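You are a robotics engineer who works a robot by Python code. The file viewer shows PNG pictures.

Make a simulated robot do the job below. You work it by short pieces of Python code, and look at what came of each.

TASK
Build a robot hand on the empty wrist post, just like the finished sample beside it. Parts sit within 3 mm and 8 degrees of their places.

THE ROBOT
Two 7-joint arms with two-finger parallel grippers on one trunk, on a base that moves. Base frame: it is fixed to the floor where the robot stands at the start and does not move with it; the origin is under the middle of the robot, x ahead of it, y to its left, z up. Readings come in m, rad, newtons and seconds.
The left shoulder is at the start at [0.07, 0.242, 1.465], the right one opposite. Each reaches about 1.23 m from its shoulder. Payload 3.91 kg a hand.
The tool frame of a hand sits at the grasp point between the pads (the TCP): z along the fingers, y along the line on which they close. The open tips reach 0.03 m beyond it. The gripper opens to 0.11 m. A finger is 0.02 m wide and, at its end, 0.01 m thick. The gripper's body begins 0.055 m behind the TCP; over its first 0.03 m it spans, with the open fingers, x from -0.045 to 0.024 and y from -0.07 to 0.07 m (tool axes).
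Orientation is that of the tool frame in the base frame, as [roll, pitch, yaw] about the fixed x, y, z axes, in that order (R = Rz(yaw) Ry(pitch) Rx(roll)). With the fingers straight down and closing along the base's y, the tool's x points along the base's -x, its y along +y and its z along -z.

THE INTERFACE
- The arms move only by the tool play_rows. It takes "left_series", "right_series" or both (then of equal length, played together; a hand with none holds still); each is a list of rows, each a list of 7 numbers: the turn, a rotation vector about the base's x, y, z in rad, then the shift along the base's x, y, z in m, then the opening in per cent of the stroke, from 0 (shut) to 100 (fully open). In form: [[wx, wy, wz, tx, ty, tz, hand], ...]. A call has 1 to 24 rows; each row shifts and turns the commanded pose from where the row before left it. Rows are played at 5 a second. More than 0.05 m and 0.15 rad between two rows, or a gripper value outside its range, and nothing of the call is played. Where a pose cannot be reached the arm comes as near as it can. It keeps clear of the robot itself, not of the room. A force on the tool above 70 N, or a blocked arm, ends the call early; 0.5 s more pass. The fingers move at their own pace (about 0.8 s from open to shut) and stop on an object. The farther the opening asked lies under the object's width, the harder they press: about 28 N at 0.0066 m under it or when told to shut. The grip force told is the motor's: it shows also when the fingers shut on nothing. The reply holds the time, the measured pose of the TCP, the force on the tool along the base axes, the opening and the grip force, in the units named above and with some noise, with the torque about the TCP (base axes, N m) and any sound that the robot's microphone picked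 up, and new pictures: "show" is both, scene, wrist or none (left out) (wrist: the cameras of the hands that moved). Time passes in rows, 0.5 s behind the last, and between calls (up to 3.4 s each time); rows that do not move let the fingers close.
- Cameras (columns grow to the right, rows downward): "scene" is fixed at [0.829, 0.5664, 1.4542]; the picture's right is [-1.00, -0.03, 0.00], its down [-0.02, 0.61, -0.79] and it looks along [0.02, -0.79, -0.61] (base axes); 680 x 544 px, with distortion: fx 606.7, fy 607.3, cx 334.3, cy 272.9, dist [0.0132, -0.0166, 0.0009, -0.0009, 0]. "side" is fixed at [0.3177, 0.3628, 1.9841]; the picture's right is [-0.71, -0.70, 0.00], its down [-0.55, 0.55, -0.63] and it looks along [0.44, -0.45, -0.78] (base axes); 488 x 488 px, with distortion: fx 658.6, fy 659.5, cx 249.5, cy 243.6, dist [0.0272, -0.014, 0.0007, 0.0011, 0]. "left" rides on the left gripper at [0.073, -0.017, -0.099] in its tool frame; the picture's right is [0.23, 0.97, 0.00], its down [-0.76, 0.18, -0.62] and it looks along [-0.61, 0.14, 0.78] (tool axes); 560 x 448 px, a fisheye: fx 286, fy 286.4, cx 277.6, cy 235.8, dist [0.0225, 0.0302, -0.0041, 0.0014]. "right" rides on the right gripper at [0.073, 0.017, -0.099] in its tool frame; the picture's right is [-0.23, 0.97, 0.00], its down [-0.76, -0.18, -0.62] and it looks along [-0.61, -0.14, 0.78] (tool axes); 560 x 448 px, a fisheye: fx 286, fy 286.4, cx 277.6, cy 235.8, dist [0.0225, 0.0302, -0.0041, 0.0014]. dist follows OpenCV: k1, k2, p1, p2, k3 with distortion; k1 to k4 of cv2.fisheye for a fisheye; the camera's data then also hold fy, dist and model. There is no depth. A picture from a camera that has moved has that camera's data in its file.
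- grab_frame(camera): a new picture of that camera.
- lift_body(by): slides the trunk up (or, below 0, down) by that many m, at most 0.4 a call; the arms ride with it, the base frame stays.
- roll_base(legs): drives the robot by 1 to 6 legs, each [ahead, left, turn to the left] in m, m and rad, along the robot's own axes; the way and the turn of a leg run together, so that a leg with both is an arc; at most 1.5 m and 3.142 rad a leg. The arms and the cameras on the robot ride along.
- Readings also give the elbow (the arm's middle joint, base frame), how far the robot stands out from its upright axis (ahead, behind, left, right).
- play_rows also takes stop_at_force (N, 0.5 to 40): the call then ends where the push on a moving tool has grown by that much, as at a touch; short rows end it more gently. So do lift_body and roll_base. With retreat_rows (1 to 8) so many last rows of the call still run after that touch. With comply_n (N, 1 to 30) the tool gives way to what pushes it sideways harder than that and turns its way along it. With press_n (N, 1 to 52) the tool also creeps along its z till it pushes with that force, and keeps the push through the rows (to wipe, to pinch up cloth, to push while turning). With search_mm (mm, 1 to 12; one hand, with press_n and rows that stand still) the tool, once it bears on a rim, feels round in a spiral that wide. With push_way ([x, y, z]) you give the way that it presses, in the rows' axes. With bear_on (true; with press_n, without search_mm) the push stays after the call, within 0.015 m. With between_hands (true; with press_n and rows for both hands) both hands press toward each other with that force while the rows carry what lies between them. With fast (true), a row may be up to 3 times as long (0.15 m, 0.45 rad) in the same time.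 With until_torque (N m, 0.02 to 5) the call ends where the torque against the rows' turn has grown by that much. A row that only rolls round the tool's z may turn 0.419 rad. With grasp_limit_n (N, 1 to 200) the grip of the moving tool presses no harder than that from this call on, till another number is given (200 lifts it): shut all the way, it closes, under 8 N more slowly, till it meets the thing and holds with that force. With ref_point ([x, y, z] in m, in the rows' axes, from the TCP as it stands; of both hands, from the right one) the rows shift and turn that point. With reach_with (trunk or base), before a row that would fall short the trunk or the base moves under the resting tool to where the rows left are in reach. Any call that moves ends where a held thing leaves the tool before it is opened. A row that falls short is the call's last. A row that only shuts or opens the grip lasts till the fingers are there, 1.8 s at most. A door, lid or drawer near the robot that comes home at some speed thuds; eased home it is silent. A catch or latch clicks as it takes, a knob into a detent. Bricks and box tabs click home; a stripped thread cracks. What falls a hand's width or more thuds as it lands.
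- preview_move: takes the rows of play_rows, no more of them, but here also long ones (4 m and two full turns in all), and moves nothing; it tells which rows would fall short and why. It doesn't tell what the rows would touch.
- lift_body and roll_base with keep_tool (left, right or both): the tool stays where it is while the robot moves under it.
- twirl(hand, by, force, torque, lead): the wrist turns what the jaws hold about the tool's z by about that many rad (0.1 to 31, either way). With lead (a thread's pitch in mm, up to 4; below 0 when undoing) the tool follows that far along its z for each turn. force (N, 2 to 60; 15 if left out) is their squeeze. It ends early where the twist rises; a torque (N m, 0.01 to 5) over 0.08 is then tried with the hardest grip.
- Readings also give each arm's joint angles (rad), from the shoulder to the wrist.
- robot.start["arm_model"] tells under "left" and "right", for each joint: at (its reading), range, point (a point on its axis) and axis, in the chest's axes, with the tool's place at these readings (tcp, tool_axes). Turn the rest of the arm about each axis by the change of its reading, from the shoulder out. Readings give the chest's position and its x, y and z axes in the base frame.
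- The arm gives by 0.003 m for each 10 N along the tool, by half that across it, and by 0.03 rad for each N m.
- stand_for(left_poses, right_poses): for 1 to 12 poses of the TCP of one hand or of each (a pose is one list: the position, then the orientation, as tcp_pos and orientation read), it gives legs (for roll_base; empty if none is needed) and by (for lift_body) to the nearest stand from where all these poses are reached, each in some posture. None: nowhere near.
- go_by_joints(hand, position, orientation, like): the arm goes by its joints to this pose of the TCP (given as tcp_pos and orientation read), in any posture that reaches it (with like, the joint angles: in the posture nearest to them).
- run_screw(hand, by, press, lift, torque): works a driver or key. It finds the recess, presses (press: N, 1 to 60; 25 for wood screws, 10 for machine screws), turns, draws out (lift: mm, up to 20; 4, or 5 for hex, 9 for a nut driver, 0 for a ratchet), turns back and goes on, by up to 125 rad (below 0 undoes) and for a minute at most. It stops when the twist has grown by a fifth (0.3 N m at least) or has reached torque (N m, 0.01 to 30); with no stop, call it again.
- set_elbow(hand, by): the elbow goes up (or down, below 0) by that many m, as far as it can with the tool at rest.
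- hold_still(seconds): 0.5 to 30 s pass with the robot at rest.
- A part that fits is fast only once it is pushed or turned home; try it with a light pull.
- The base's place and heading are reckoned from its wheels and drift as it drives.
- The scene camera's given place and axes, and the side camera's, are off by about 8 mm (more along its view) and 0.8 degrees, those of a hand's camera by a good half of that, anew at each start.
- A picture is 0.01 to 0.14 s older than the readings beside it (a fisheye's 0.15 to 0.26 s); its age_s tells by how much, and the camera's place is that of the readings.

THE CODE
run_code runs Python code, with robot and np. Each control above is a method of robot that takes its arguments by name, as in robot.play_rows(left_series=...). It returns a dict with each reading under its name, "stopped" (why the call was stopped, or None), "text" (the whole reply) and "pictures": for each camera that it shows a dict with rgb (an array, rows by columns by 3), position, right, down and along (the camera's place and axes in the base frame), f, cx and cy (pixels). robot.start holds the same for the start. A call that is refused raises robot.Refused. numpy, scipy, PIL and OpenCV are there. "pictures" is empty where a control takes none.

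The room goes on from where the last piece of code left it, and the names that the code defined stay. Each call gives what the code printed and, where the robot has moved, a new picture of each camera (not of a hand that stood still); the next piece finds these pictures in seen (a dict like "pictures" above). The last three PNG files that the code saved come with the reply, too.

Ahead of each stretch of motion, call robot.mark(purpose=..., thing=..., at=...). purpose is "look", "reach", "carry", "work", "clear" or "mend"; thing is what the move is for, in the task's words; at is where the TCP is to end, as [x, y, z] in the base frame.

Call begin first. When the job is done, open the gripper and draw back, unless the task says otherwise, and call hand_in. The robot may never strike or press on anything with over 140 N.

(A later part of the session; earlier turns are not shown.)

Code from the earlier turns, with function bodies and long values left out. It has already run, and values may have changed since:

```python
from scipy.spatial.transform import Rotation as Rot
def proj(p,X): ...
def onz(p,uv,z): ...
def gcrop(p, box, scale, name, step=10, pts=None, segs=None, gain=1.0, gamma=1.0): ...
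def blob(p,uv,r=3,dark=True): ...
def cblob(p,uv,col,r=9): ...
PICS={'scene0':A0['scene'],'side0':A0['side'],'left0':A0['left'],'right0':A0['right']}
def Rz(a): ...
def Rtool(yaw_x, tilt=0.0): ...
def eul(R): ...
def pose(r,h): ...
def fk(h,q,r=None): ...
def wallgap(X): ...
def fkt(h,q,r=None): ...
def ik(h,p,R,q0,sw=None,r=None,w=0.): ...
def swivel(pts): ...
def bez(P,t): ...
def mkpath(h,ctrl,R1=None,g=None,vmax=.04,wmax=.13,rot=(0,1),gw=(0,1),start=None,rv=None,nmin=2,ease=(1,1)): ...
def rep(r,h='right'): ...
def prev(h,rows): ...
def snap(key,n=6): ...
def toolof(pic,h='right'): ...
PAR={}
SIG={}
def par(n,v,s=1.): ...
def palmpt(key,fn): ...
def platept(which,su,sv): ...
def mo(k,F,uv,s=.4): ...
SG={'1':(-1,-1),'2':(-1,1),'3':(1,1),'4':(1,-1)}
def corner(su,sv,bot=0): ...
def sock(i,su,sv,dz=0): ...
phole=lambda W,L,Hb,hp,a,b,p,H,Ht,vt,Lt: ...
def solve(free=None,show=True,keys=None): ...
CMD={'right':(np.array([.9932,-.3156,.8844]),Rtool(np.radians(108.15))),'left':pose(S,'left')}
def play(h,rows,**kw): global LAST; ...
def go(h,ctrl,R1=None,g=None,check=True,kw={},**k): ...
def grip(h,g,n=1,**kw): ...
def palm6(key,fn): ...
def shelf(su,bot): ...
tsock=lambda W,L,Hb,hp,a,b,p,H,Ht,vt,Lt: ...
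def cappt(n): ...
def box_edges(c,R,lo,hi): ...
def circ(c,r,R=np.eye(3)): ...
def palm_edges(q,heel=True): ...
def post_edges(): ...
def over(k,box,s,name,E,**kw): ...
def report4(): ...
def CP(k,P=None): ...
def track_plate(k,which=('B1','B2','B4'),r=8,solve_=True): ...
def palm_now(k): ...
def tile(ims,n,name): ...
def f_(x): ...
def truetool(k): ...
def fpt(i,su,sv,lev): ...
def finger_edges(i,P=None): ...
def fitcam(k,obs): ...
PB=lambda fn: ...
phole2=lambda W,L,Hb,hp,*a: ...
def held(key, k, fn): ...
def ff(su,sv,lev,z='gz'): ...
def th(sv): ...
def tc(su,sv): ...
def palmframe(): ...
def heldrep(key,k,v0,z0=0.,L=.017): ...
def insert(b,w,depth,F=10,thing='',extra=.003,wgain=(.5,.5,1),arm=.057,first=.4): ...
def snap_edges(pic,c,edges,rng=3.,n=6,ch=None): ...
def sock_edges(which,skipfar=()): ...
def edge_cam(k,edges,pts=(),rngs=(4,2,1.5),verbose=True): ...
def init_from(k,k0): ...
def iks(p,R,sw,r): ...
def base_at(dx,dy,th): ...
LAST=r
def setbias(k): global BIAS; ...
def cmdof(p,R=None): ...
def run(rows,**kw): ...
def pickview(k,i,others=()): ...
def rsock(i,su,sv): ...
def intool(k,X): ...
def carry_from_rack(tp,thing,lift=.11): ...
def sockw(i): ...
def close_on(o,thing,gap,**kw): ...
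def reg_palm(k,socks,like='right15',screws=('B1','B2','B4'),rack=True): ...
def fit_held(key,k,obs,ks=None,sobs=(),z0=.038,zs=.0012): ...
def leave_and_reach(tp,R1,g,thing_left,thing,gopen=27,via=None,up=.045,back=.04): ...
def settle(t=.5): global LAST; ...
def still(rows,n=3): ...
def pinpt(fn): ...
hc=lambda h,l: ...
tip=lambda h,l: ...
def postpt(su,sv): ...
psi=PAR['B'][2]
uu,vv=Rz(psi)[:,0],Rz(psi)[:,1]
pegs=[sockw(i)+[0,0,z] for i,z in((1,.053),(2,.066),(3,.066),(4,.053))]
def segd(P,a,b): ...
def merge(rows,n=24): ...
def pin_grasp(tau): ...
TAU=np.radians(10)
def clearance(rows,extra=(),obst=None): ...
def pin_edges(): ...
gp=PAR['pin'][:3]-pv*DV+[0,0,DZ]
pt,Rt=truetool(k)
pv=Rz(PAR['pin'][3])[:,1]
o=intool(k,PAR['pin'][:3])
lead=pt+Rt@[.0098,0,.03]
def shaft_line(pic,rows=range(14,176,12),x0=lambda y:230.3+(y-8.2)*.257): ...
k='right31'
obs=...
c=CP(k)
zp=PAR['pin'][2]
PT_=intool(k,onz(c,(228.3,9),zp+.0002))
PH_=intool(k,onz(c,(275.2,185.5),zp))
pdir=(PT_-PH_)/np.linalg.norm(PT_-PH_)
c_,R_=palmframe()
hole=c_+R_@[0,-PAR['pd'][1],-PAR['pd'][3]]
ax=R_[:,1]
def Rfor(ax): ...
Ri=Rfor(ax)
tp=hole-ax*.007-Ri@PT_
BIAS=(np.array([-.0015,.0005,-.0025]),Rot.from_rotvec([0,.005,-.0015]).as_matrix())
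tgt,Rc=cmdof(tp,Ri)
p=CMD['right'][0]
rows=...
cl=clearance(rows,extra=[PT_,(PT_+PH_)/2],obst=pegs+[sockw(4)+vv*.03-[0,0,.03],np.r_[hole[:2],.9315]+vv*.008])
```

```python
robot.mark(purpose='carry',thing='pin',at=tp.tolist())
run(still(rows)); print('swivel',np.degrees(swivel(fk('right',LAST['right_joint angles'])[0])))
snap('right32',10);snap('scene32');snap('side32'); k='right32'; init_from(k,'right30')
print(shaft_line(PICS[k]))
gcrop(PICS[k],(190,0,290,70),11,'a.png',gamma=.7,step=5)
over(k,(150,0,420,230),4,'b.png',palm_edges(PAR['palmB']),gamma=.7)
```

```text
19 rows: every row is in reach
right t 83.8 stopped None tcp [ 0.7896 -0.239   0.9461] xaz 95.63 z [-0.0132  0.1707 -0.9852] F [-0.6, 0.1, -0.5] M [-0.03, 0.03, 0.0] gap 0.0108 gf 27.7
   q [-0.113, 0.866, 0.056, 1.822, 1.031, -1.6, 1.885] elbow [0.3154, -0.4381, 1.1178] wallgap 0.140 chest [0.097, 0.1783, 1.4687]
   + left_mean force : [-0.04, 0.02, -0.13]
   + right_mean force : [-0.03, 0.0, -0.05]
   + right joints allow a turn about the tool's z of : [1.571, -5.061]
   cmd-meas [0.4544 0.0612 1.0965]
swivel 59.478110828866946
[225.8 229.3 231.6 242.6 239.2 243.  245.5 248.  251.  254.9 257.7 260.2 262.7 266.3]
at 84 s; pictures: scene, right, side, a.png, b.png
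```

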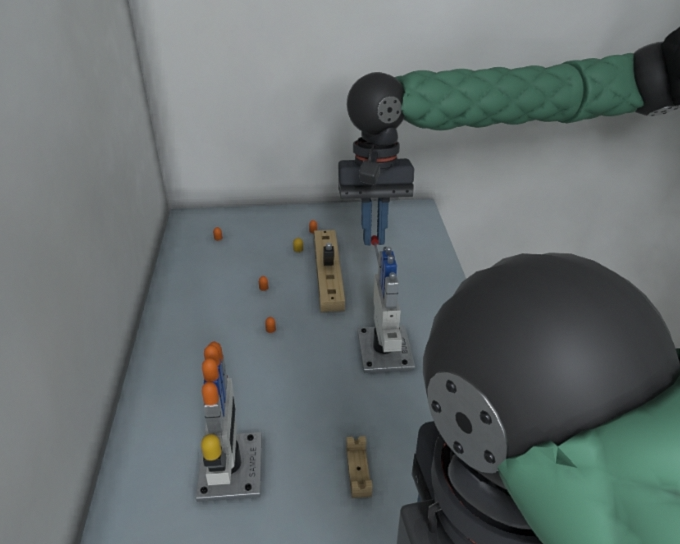

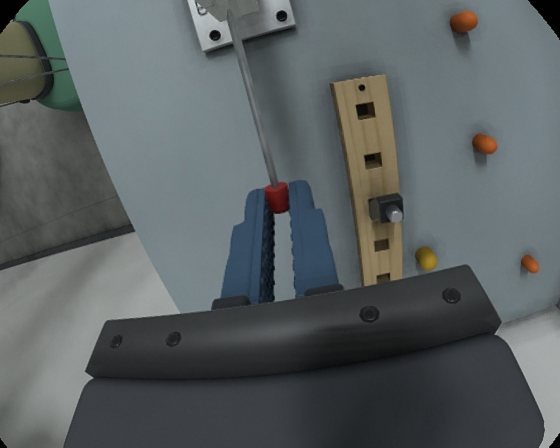

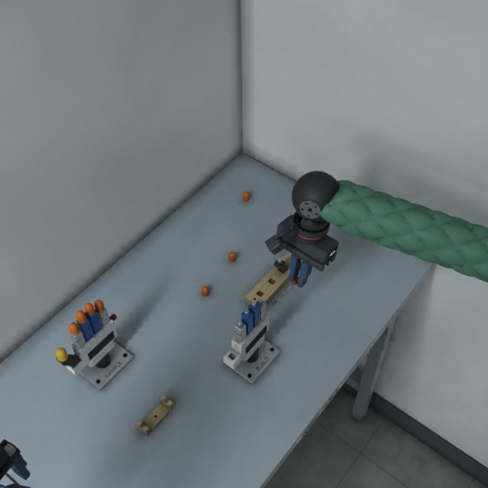

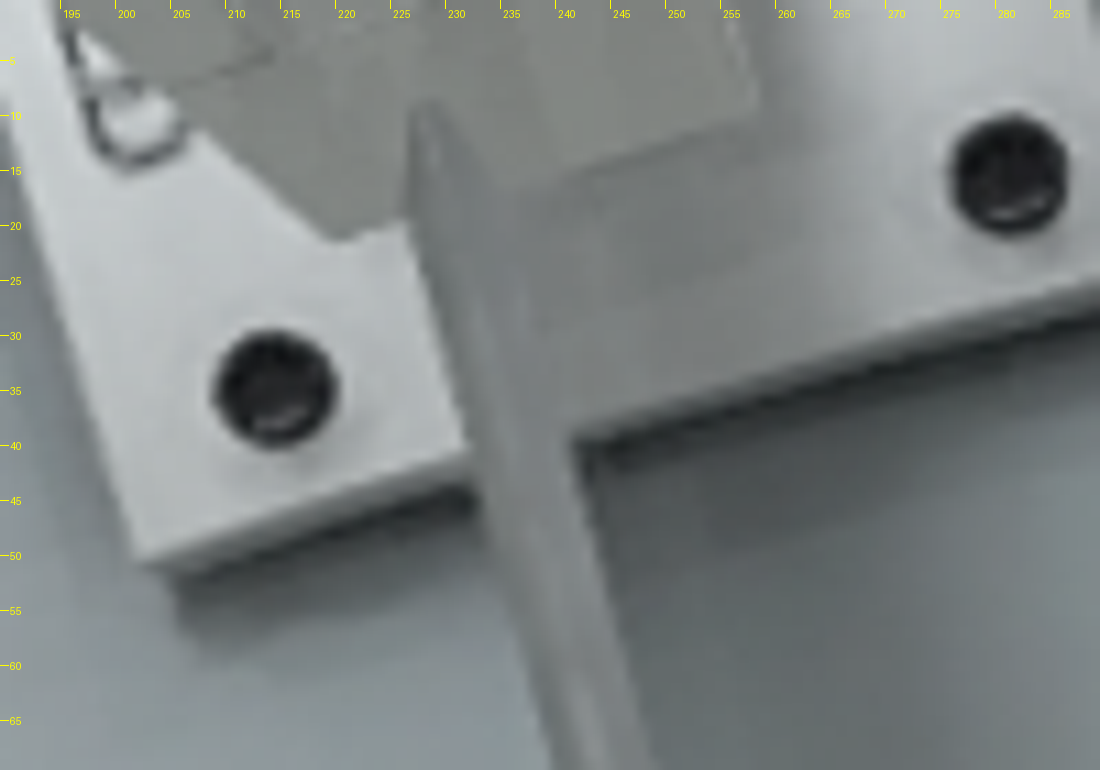

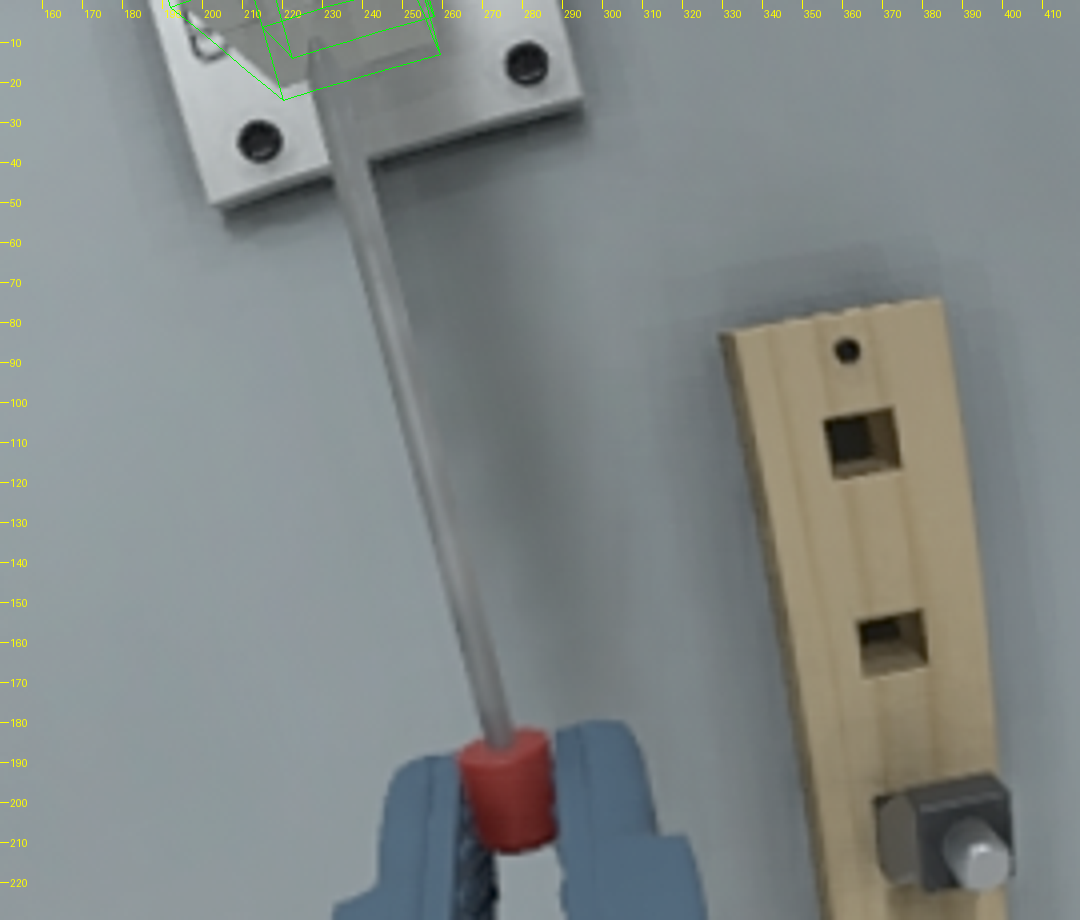

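```python
k='right32'; SIG['e_'+k]=(np.zeros(6),np.array([.003]*3+[.003]*3))
for n,uv in dict(B1=(214.5,34.8),B4=(281.2,15.3)).items(): mo(k,platept('B',*SG[n[1]]),blob(PICS[k],uv,8),.4)
mo(k,lambda P:P['R1'],blob(PICS[k],(361.3,87),5),.3)
for i,cs in {1:[(355,105),(372.7,101.3),(375,116.3),(357.7,119.3)],2:[(363.3,154.5),(380,151.5),(381.5,165.7),(365,168.3)]}.items():
    for s_,uv in zip([(-1,1),(1,1),(1,-1),(-1,-1)],cs): mo(k,rsock(i,*s_),uv,.6)
for n,uv in dict(C4=(464,22),C2=(485,144),CY=(426,258),C1=(530,264)).items(): mo(k,cappt(n),cblob(PICS[k],uv,None,17 if n in('C4','C2') else 12),1. if n!='CY' else 2)
mo(k,PB(corner(-1,-1,1)),(220,21.8),.4); mo(k,PB(corner(1,-1,1)),(258.7,10.2),.5)
solve(show=['palmB','e_right32','pin','pd','zr','zt'])
def pinrep(k):
    pt,Rt=truetool(k); c_,R_=palmframe(); hole=c_+R_@[0,-PAR['pd'][1],-PAR['pd'][3]]
    t=R_.T@(pt+Rt@PT_-hole); d=R_.T@Rt@pdir; print('tip from hole (u,v,z) mm',t*1000,'dir',d); return t,d
c=CP('right31'); zp=PAR['pin'][2]; PT_=intool('right31',onz(c,(228.3,9),zp+.0002)); PH_=intool('right31',onz(c,(275.2,185.5),zp)); pdir=(PT_-PH_)/np.linalg.norm(PT_-PH_); print(PT_,PH_)
t,d=pinrep(k); setbias(k)
pt,Rt=truetool(k)
for kk in('scene32','side32'):
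    X=np.array([pt+Rt@(PH_+pdir*s_) for s_ in(-.0065,0,.02,.04,.06,.087)]); uv=proj(CP(kk),X); print(uv)
    u0,v0=uv[2].astype(int); gcrop(PICS[kk],(u0-25,v0-30,u0+25,v0+35),14,kk[:2]+'.png',pts=uv,gamma=.7,step=5)
```

```text
cost 207.1 n 1340
  zt [0.8169] +- [2.5]
  pd [0.0119 0.042  0.053  0.0091 0.0063 0.0053 0.0201 0.0731 0.0322 0.0557 0.0658] +- [0.1 0.1 0.4 0.2 0.  0.  0.1 1.5 0.5 0.5 0.4]
  zr [0.8391] +- [2.]
  palmB [ 0.7732 -0.087   0.9316  0.0024 -0.0041  0.1038] +- [0.4 0.5 2.  3.4 3.2 2.3]
  pin [0.8147 0.0895 0.8348 0.1081] +- [0.6 0.7 2.  2.9]
  e_right32 [ 0.0003  0.0012 -0.0012 -0.0014  0.0009 -0.0003] +- [2.6 2.3 2.  0.8 0.8 0.7]
   left0 rms 0.27 max 0.88;   left11 rms 0.33 max 0.92;   left14 rms 0.30 max 0.73;   left4 rms 0.46 max 1.24;   right0 rms 0.29 max 0.94;   right1 rms 0.50 max 1.27;   right11 rms 0.31 max 1.46;   right15 rms 0.34 max 1.09;   right16 rms 0.35 max 1.17;   right18 rms 0.20 max 0.72;   right19 rms 0.07 max 0.16;   right2 rms 0.46 max 1.43;   right20 rms 0.30 max 0.62;   right22 rms 0.11 max 0.17;   right23 rms 0.24 max 0.66;   right24 rms 0.14 max 0.25;   right25 rms 0.20 max 0.52;   right27 rms 0.30 max 1.20;   right29 rms 0.24 max 0.47;   right3 rms 0.26 max 0.51;   right30 rms 0.29 max 0.97;   right31 rms 0.09 max 0.22;   right32 rms 0.46 max 1.13;   right4 rms 0.35 max 1.42;   right5 rms 0.40 max 0.91;   right7 rms 0.43 max 1.35;   right8 rms 0.84 max 2.13;   right9 rms 0.32 max 0.90;   scene0 rms 0.22 max 0.74;   scene1 rms 0.34 max 0.96;   scene11 rms 0.30 max 0.59;   scene18 rms 0.34 max 0.47;   scene4 rms 0.24 max 0.53;   side0 rms 0.16 max 0.46;   side1 rms 0.35 max 1.02;   side15 rms 0.21 max 0.51;
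[ 0.098  -0.0002  0.0395] [0.012  0.0001 0.0251]
tip from hole (u,v,z) mm [ 0.8812 -7.6517 -0.2359] dir [0.0042 1.     0.0018]
bias mm [-0.694  -0.1532 -2.7662] mrad [ 2.3873  3.1437 -5.0975]
[[373.8318 239.9147]
 [374.3108 242.1813]
 [375.8175 249.3098]
 [377.3755 256.681 ]
 [378.9874 264.3074]
 [381.2541 275.0322]]
[[295.3061 280.0183]
 [293.3362 282.1118]
 [287.2152 288.6178]
 [281.0019 295.2232]
 [274.6941 301.9305]
 [266.0244 311.1516]]
at 84 s; pictures: sc.png, si.png
```

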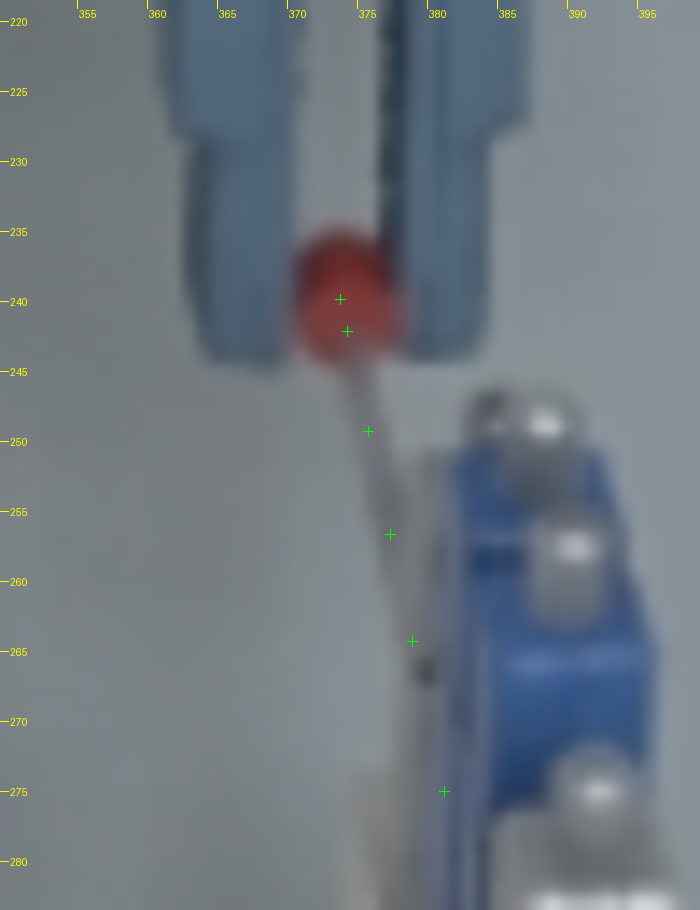

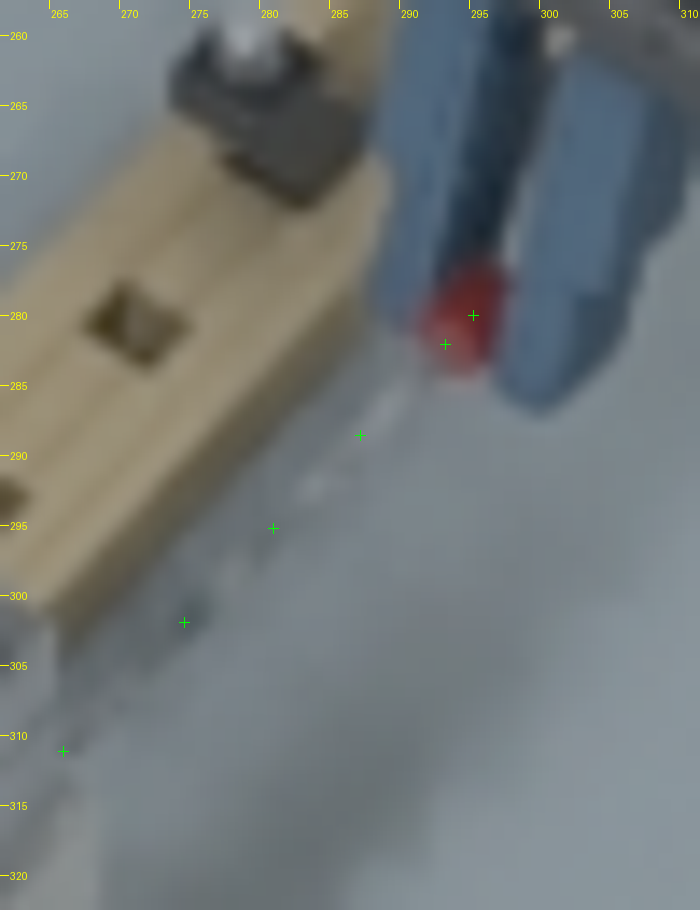

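```python
c_,R_=palmframe(); ax=R_[:,1]; pt,Rt=truetool('right32')
dw=np.cross(R_@d,ax); lev=Rt@PT_
dp=-R_@np.array([t[0],0,t[2]])-np.cross(dw,lev); print(dw,dp)
rows=[[*dw,*(dp+ax*.002),0]]+[[0,0,0,*(ax*.004),0]]*4
robot.mark(purpose='work',thing='pin',at=(pt+ax*.018).tolist())
r=play('right',rows+[[0,0,0,0,0,0,0]]*2,stop_at_force=4)
snap('right33',10); k='right33'; init_from(k,'right32')
def reg_pin(k):
    SIG['e_'+k]=(np.zeros(6),np.array([.003]*3+[.003]*3)); c=CP(k)
    for n in('B1','B4'): F=platept('B',*SG[n[1]]); mo(k,F,blob(PICS[k],blob(PICS[k],proj(c,F(PAR))[0],8),8),.4)
    F=lambda P:P['R1']; mo(k,F,blob(PICS[k],blob(PICS[k],proj(c,F(PAR))[0],6),5),.3)
    for n in('C4','C2'): F=cappt(n); mo(k,F,cblob(PICS[k],proj(c,F(PAR))[0],None,17),1.)
    solve(free=['e_'+k],keys=[k])
reg_pin(k); t,d=pinrep(k)
gcrop(PICS[k],(190,0,290,70),11,'a.png',gamma=.7,step=5,pts=proj(CP(k),palmframe()[0]+R_@[0,-PAR['pd'][1],-PAR['pd'][3]]))
gcrop(PICS[k],(245,150,315,220),8,'b.png',gamma=.7,step=5)
```

```text
[-0.0018 -0.0002  0.0042] [-0.0005 -0.      0.0004]
right t 85.4 stopped None tcp [ 0.7857 -0.221   0.9438] xaz 96.20 z [-0.0158  0.1695 -0.9854] F [-0.7, 0.7, 1.0] M [-0.03, -0.02, -0.04] gap 0.0108 gf 27.9
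   q [-0.099, 0.855, 0.033, 1.838, 1.019, -1.609, 1.902] elbow [0.315, -0.4345, 1.1139] wallgap 0.144 chest [0.0972, 0.1787, 1.4686]
   + left_mean force : [0.09, 0.06, 0.17]
   + right_mean force : [-0.38, 0.52, -0.28]
   + right joints allow a turn about the tool's z of : [1.396, -5.061]
   cmd-meas [ 2.0358 -0.0462  3.8548]
cost 0.7 n 20
  e_right33 [-0.0002  0.0004 -0.0003 -0.002   0.0001 -0.0001] +- [2.9 2.6 2.1 0.7 0.6 0.6]
   right33 rms 0.15 max 0.36;
tip from hole (u,v,z) mm [-0.1969 10.7408 -0.6331] dir [-0.0032  1.      0.0002]
at 85 s; pictures: scene, right, side, a.png, b.png
```

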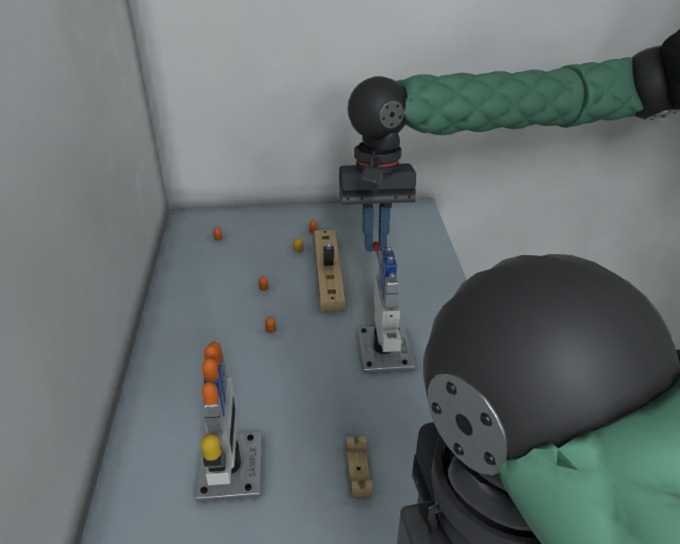

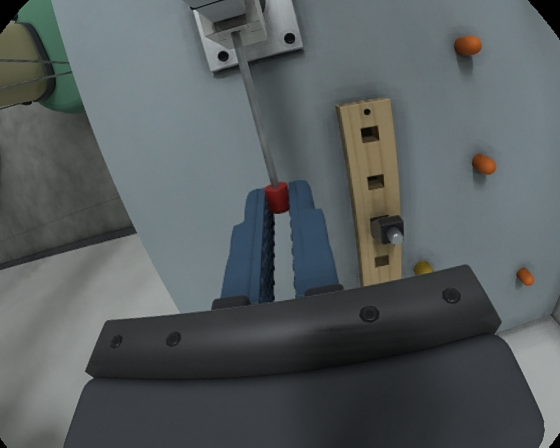

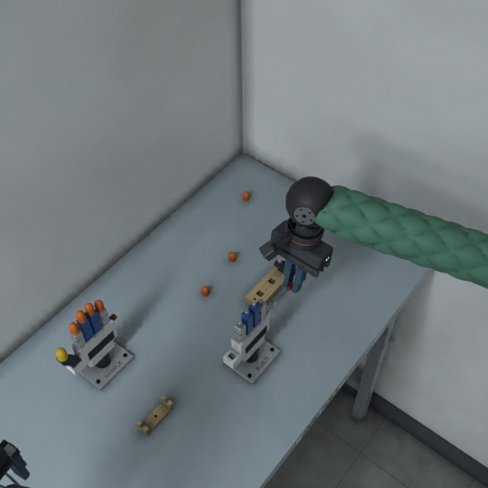

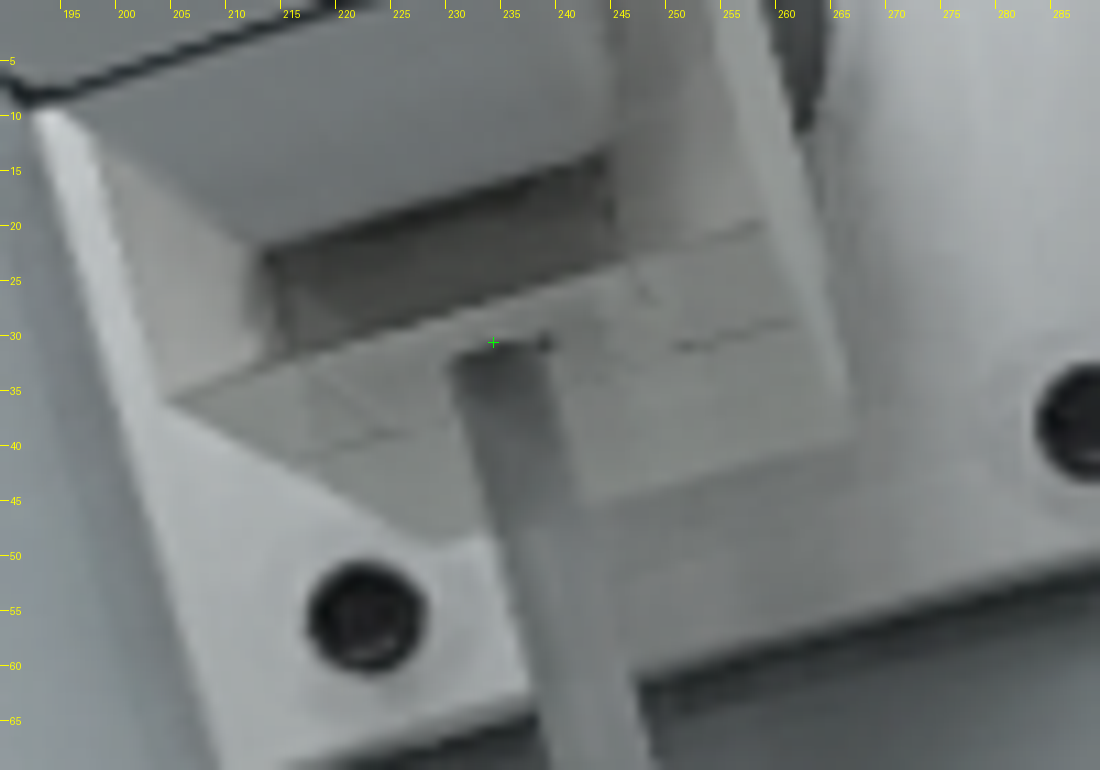

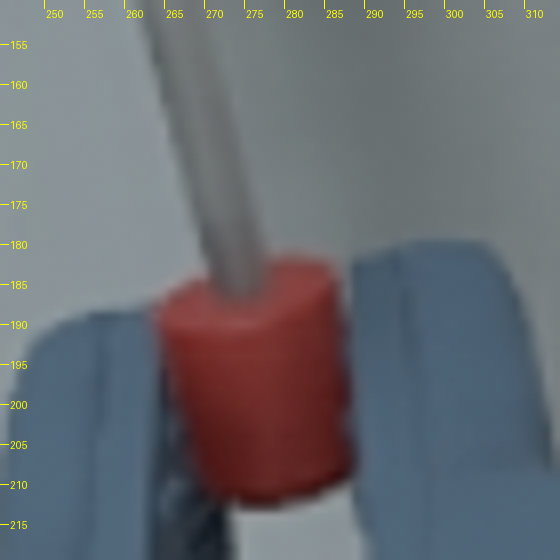

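```python
rem=np.linalg.norm(PT_-PH_)-t[1]; n=17; st=(rem+.005)/n
rows=[[0,0,-.002,*(ax*st+[0,0,.0004]),0]]+[[0,0,0,*(ax*st),0]]*(n-1)
pt,Rt=truetool('right33')
robot.mark(purpose='work',thing='pin',at=(pt+ax*rem).tolist())
p0=pose(LAST,'right')[0]; assert prev('right',rows)
r=play('right',rows,stop_at_force=12); print('fed mm',(pose(r,'right')[0]-p0)@ax*1000,'of',rem*1000)
snap('right34',10);snap('scene34');snap('side34')
gcrop(PICS['right34'],(200,60,350,230),6,'a.png',gamma=.7,step=10)
gcrop(PICS['scene34'],(365,240,415,345),9,'b.png',gamma=.8,step=5)
```

```text
17 rows: every row is in reach
right t 89.2 stopped None tcp [ 0.7795 -0.1428  0.9479] xaz 96.20 z [-0.0159  0.1615 -0.9867] F [-0.2, -6.7, 0.8] M [-0.2, 0.01, 0.08] gap 0.0108 gf 27.6
   q [-0.028, 0.791, -0.066, 1.911, 0.944, -1.656, 2.019] elbow [0.3332, -0.4022, 1.0867] wallgap 0.174 chest [0.0971, 0.178, 1.4687]
   + right joints allow a turn about the tool's z of : [1.396, -5.236]
   cmd-meas [-0.1986  2.7427  0.3463]
fed mm 78.43099003017397 of 76.42714870537314
at 89 s; pictures: scene, right, side, a.png, b.png
```

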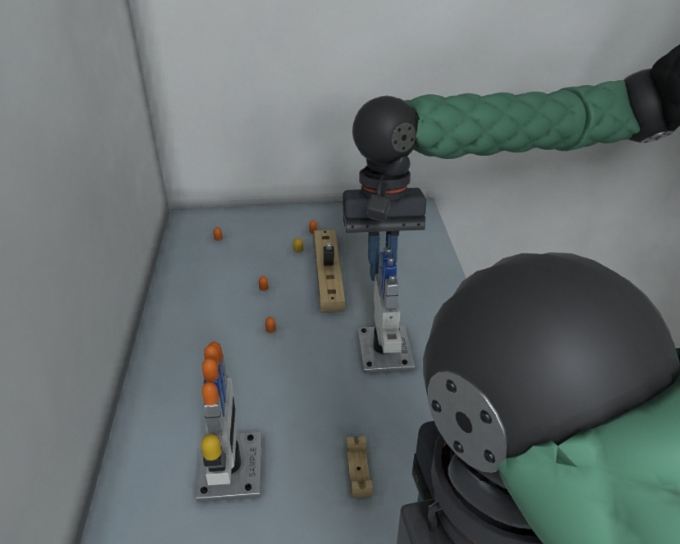

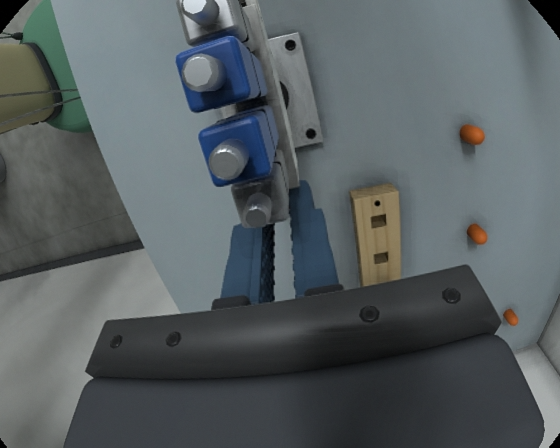

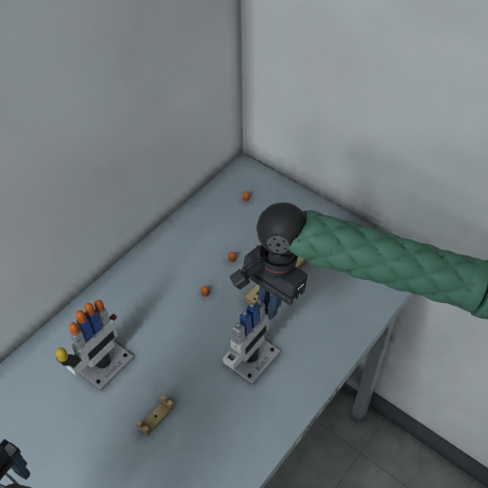

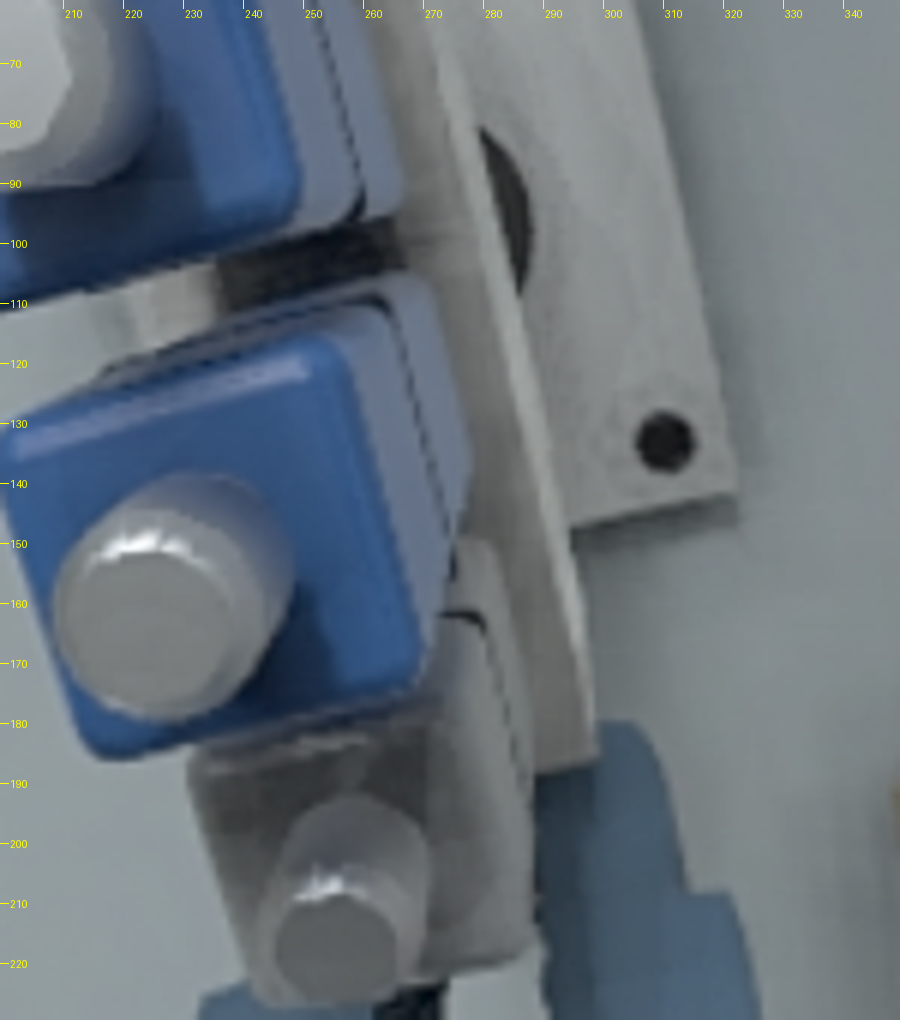

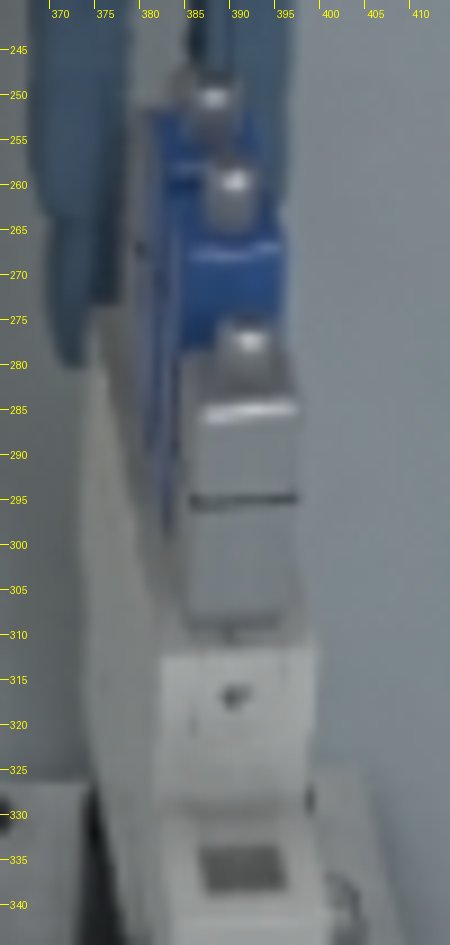

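```python
p=CMD['right'][0]; Rf=Rtool(psi+np.pi/2)
robot.mark(purpose='clear',thing='pin',at=[.81,-.19,.965])
rows=[[0,0,0,*(-ax*.0015),20],[0,0,0,*(-ax*.002),22],[0,0,0,*(-ax*.008+[0,0,.004]),24]]
p1=p-ax*.0115+[0,0,.004]; tgt,Rc=cmdof(np.array([.812,-.198,.962]),Rf)
rows+=mkpath('right',[p1-ax*.025+[0,0,.015],tgt],Rc,27,start=(p1,CMD['right'][1]),vmax=.025,ease=(0,1))
for w in rows[3:]: w[6]=27
run(still(rows,2))
snap('right35');snap('scene35');snap('side35'); init_from('right35','right33')
gcrop(PICS['right35'],(130,20,290,180),6,'a.png',gamma=.7,step=10)
gcrop(PICS['scene35'],(365,240,415,360),8,'b.png',gamma=.8,step=5)
gcrop(PICS['right32'],(355,180,415,235),12,'c.png',gamma=.6,step=5)
for kk in('scene11','scene32','scene34','scene35'): print(kk,blob(PICS[kk],(391.2,335),4))
```

```text
9 rows: every row is in reach
right t 91.3 stopped None tcp [ 0.8119 -0.1972  0.9626] xaz 96.54 z [-0.0029  0.0027 -1.    ] F [0.1, -0.4, -0.8] M [0.0, 0.01, 0.0] gap 0.0293 gf 0.1
   q [0.028, 0.873, -0.105, 1.855, 0.878, -1.696, 1.991] elbow [0.3598, -0.4267, 1.1177] wallgap 0.147 chest [0.0979, 0.1782, 1.4658]
   + left_mean force : [-0.25, -0.01, -0.32]
   + right_mean force : [0.19, -0.05, -0.02]
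   + right joints allow a turn about the tool's z of : [1.396, -5.236]
   cmd-meas [ 0.794  -0.6468  2.1662]
scene11 [391.5814 335.0143]
scene32 [392.0114 334.9608]
scene34 [391.5473 336.1933]
scene35 [391.5743 334.9627]
at 91 s; pictures: scene, right, side, a.png, b.png, c.png
```

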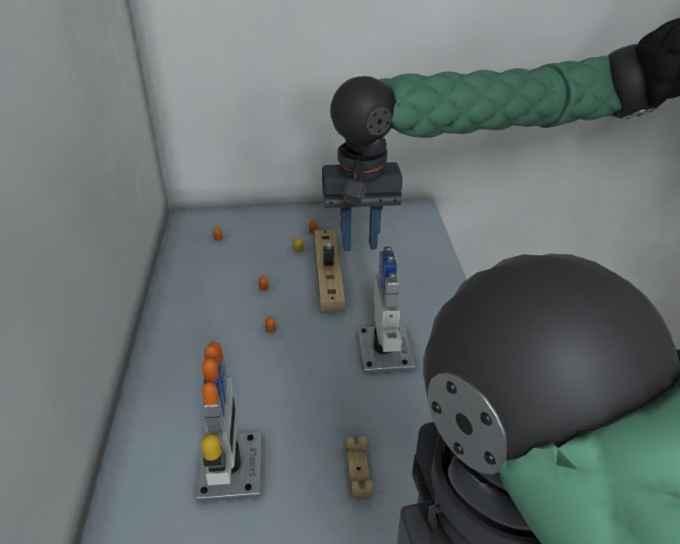

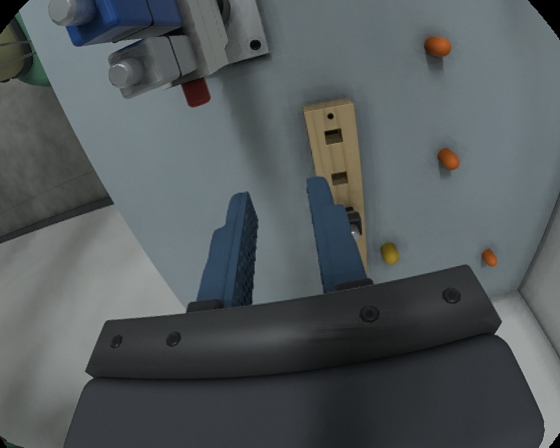

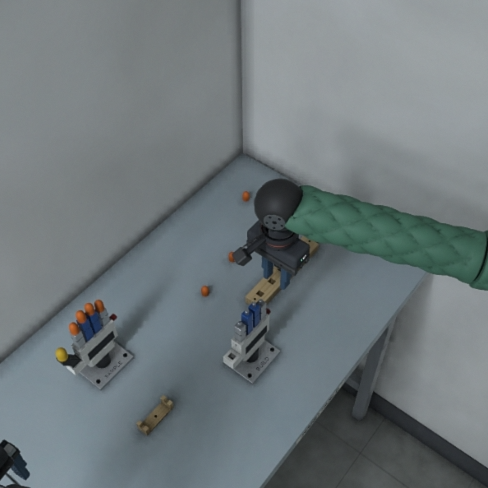

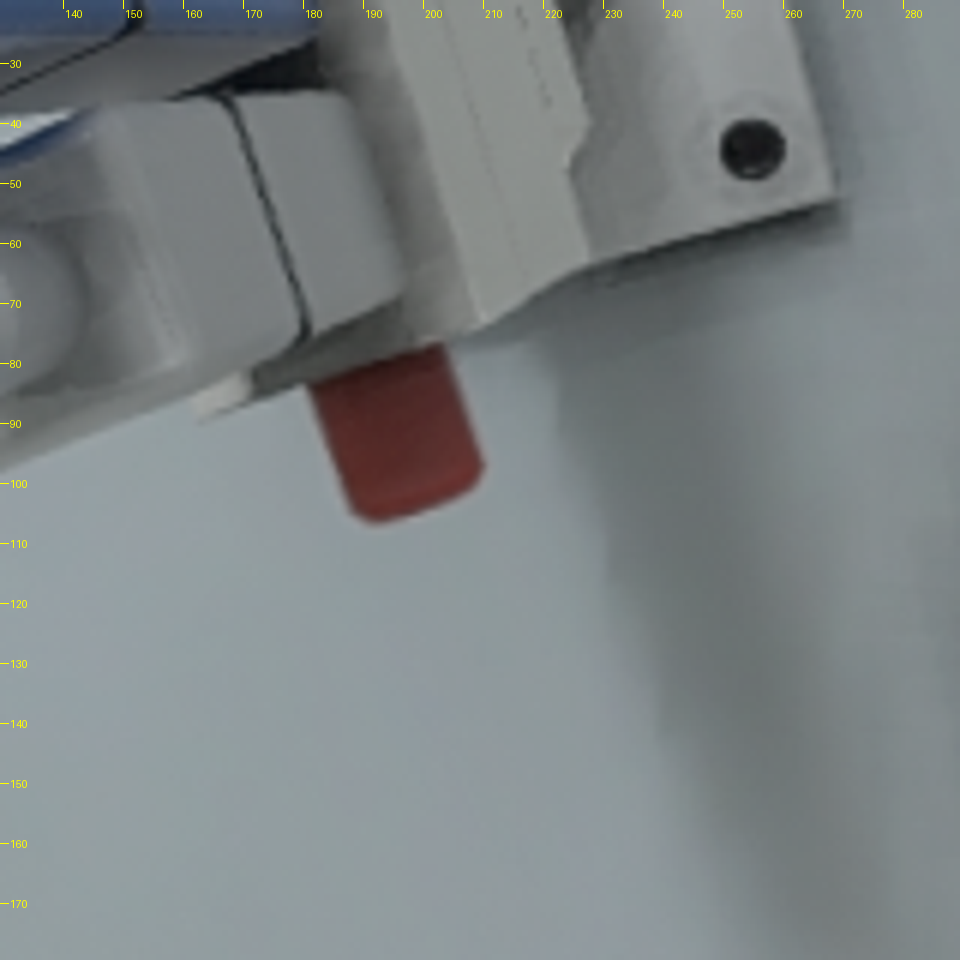

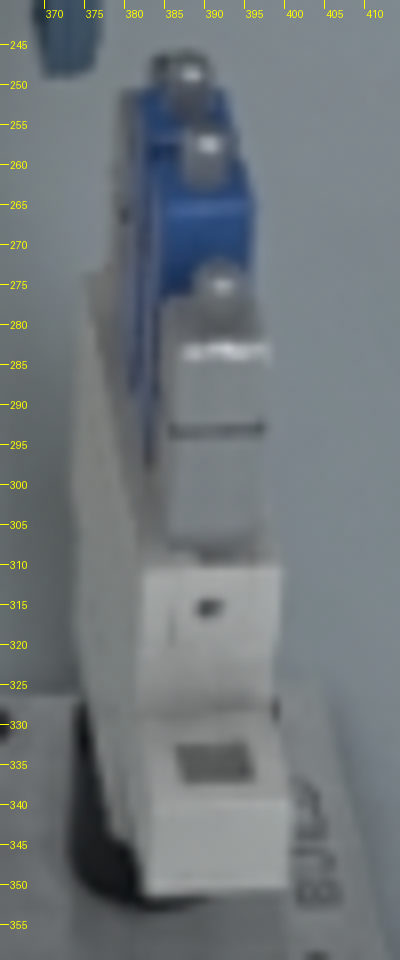

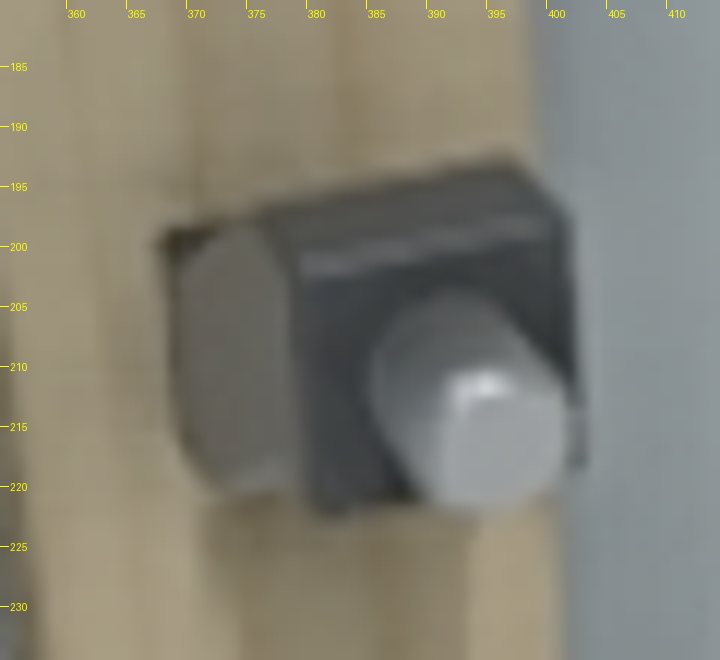

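```python
par('F3',(PAR['F2']+PAR['F4'])/2,.0004); par('tm',[.0085,.0085,.015,.038,.048],[.002,.002,.01,.01,.01])
def tloc(su,sv,lev): return lambda P:(su*P['tm'][0],sv*P['tm'][1]+(P['tm'][2] if lev>0 else 0),P['tm'][2+lev] if lev>0 else 0)
def tpt(*a): f=tloc(*a); return lambda P:np.r_[P['F3'],P['zr']]+Rz(P['B'][2])@np.array(f(P))
for k,a,uv,s_ in [('right16',(0,0,2),(236.5,96),.7),('right32',(0,0,2),(395.8,216.8),.6),('right9',(0,0,2),(264.5,201.5),.7),('right8',(0,0,2),(271.3,211.5),.7),
 ('right16',(1,-1,1),(209,72.5),.8),('right16',(-1,-1,1),(259.5,57),.8),('right16',(-1,1,1),(271.5,107),.8),('right16',(1,1,1),(224,119.5),.8),('right32',(-1,1,1),(378.7,201),.6),('right32',(1,1,1),(402,197.3),.6),('right32',(-1,-1,1),(380.3,222.7),.6),('right32',(1,-1,1),(403.5,218.5),.6),
 ('right16',(1,-1,0),(214.5,35.5),1.5),('right16',(-1,-1,0),(254,23.5),1.5),('right8',(1,-1,0),(240.5,119),1.5),('right8',(-1,-1,0),(278.5,108.5),1.5)]: mo(k,tpt(*a),uv,s_)
solve(free=['F3','tm'],keys=['right16','right32','right9','right8'])
k='right35'; SIG['e_'+k]=(np.zeros(6),np.array([.003]*3+[.003]*3)); c=CP(k)
obs=[(platept('B',1,-1),blob(PICS[k],(254.8,44.3),8),.4),(lambda P:P['R1'],blob(PICS[k],(330,116),5),.3)]+[(cappt(n),cblob(PICS[k],uv,None,r_),1.) for n,uv,r_ in[('C4',(438,47),18),('C2',(448,159),16),('CY',(390,253),14),('C1',(489,258),12)]]
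fitcam(k,obs); setbias(k)
c_,R_=palmframe(); X=onz(CP(k),(198.8,103),c_[2]-.009); print('outer end of pin head, palm frame mm',R_.T@(X-c_)*1000)
def thumb_edges():
    c=np.r_[PAR['F3'],PAR['zr']];R=Rz(psi);a,b,dv,h,hp=PAR['tm']
    return box_edges(c,R,(-a,-b,0),(a,b,0))+box_edges(c,R,(-a,dv-b,h-.01),(a,dv+b,h))+circ(c+R@[0,dv,hp],.004)
over('right2',(0,70,130,180),7,'a.png',thumb_edges(),gamma=.55)
```

```text
cost 31.7 n 135
  F3 [ 0.8649 -0.2783] +- [0.1 0.3]
  tm [0.0088 0.0087 0.0139 0.0394 0.0492] +- [0.1 0.1 0.3 0.4 0.4]
   right16 rms 0.75 max 2.73;   right32 rms 0.46 max 1.13;   right9 rms 0.43 max 1.08;   right8 rms 0.89 max 2.26;
cost 1.8 n 22
  e_right35 [ 0.0002 -0.0007 -0.0005 -0.004   0.0021  0.0005] +- [2.7 2.5 2.2 0.7 0.7 0.7]
   right35 rms 0.24 max 0.56;
bias mm [-0.4927 -0.1701 -4.454 ] mrad [ 0.7842  7.1728 -4.2933]
outer end of pin head, palm frame mm [  0.1998 -54.932   -8.8717]
at 91 s; pictures: a.png
```

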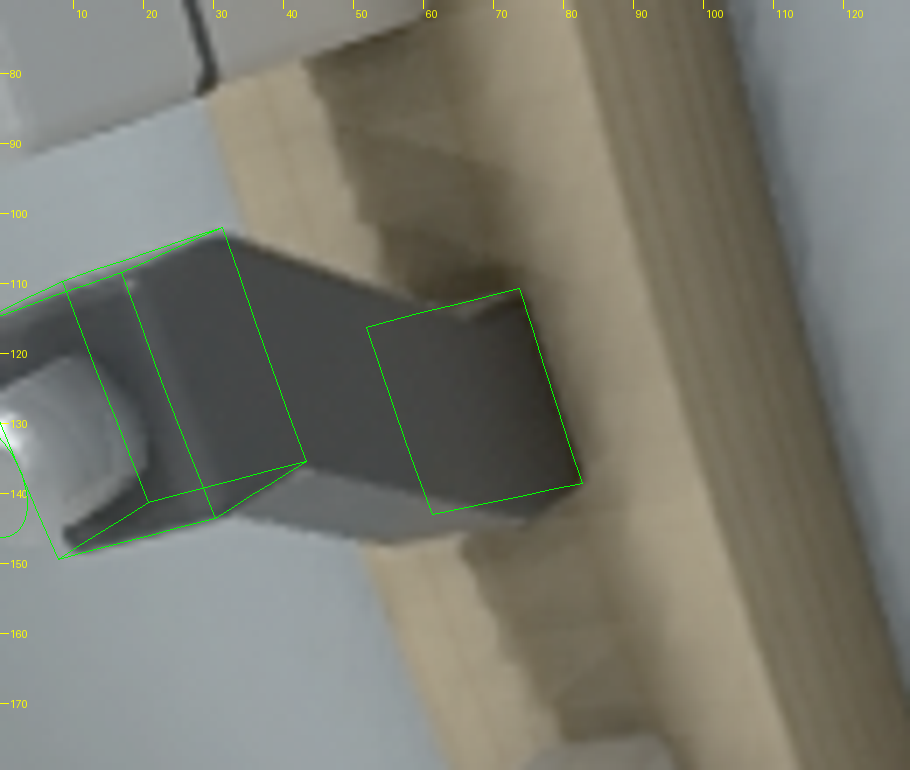

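```python
tp=np.r_[PAR['F3'],PAR['zr'][0]+.046]+vv*.010
BIAS=(np.array([-.0008,-.0002,-.0035]),BIAS[1])
tgt,Rc=cmdof(tp,Rf); p=CMD['right'][0]
robot.mark(purpose='reach',thing='thumb',at=tp.tolist())
run(still(mkpath('right',[tgt+[-.01,.012,.08],tgt+[0,0,.06],tgt],Rc,29,start=CMD['right'],vmax=.03,gw=(0,.5))))
snap('right36'); k='right36'; init_from(k,'right35')
gcrop(PICS[k],(235,150,325,270),8,'a.png',gamma=.5,step=5); over(k,(170,10,360,300),3.5,'b.png',thumb_edges(),gamma=.6)
```

```text
10 rows: every row is in reach
right t 93.3 stopped None tcp [ 0.8642 -0.2675  0.8859] xaz 96.60 z [ 0.0046  0.0005 -1.    ] F [-0.3, 0.2, 0.9] M [-0.01, -0.01, 0.0] gap 0.0316 gf 0.1
   q [0.08, 0.855, -0.141, 1.592, 0.853, -1.546, 1.813] elbow [0.3756, -0.4167, 1.1154] wallgap 0.155 chest [0.0988, 0.1788, 1.4685]
   + left_mean force : [0.01, -0.12, -0.15]
   + right_mean force : [0.11, -0.24, -0.33]
   + right joints allow a turn about the tool's z of : [2.618, -5.061]
   cmd-meas [ 0.3784 -0.6627  2.7081]
at 93 s; pictures: scene, right, side, a.png, b.png
```

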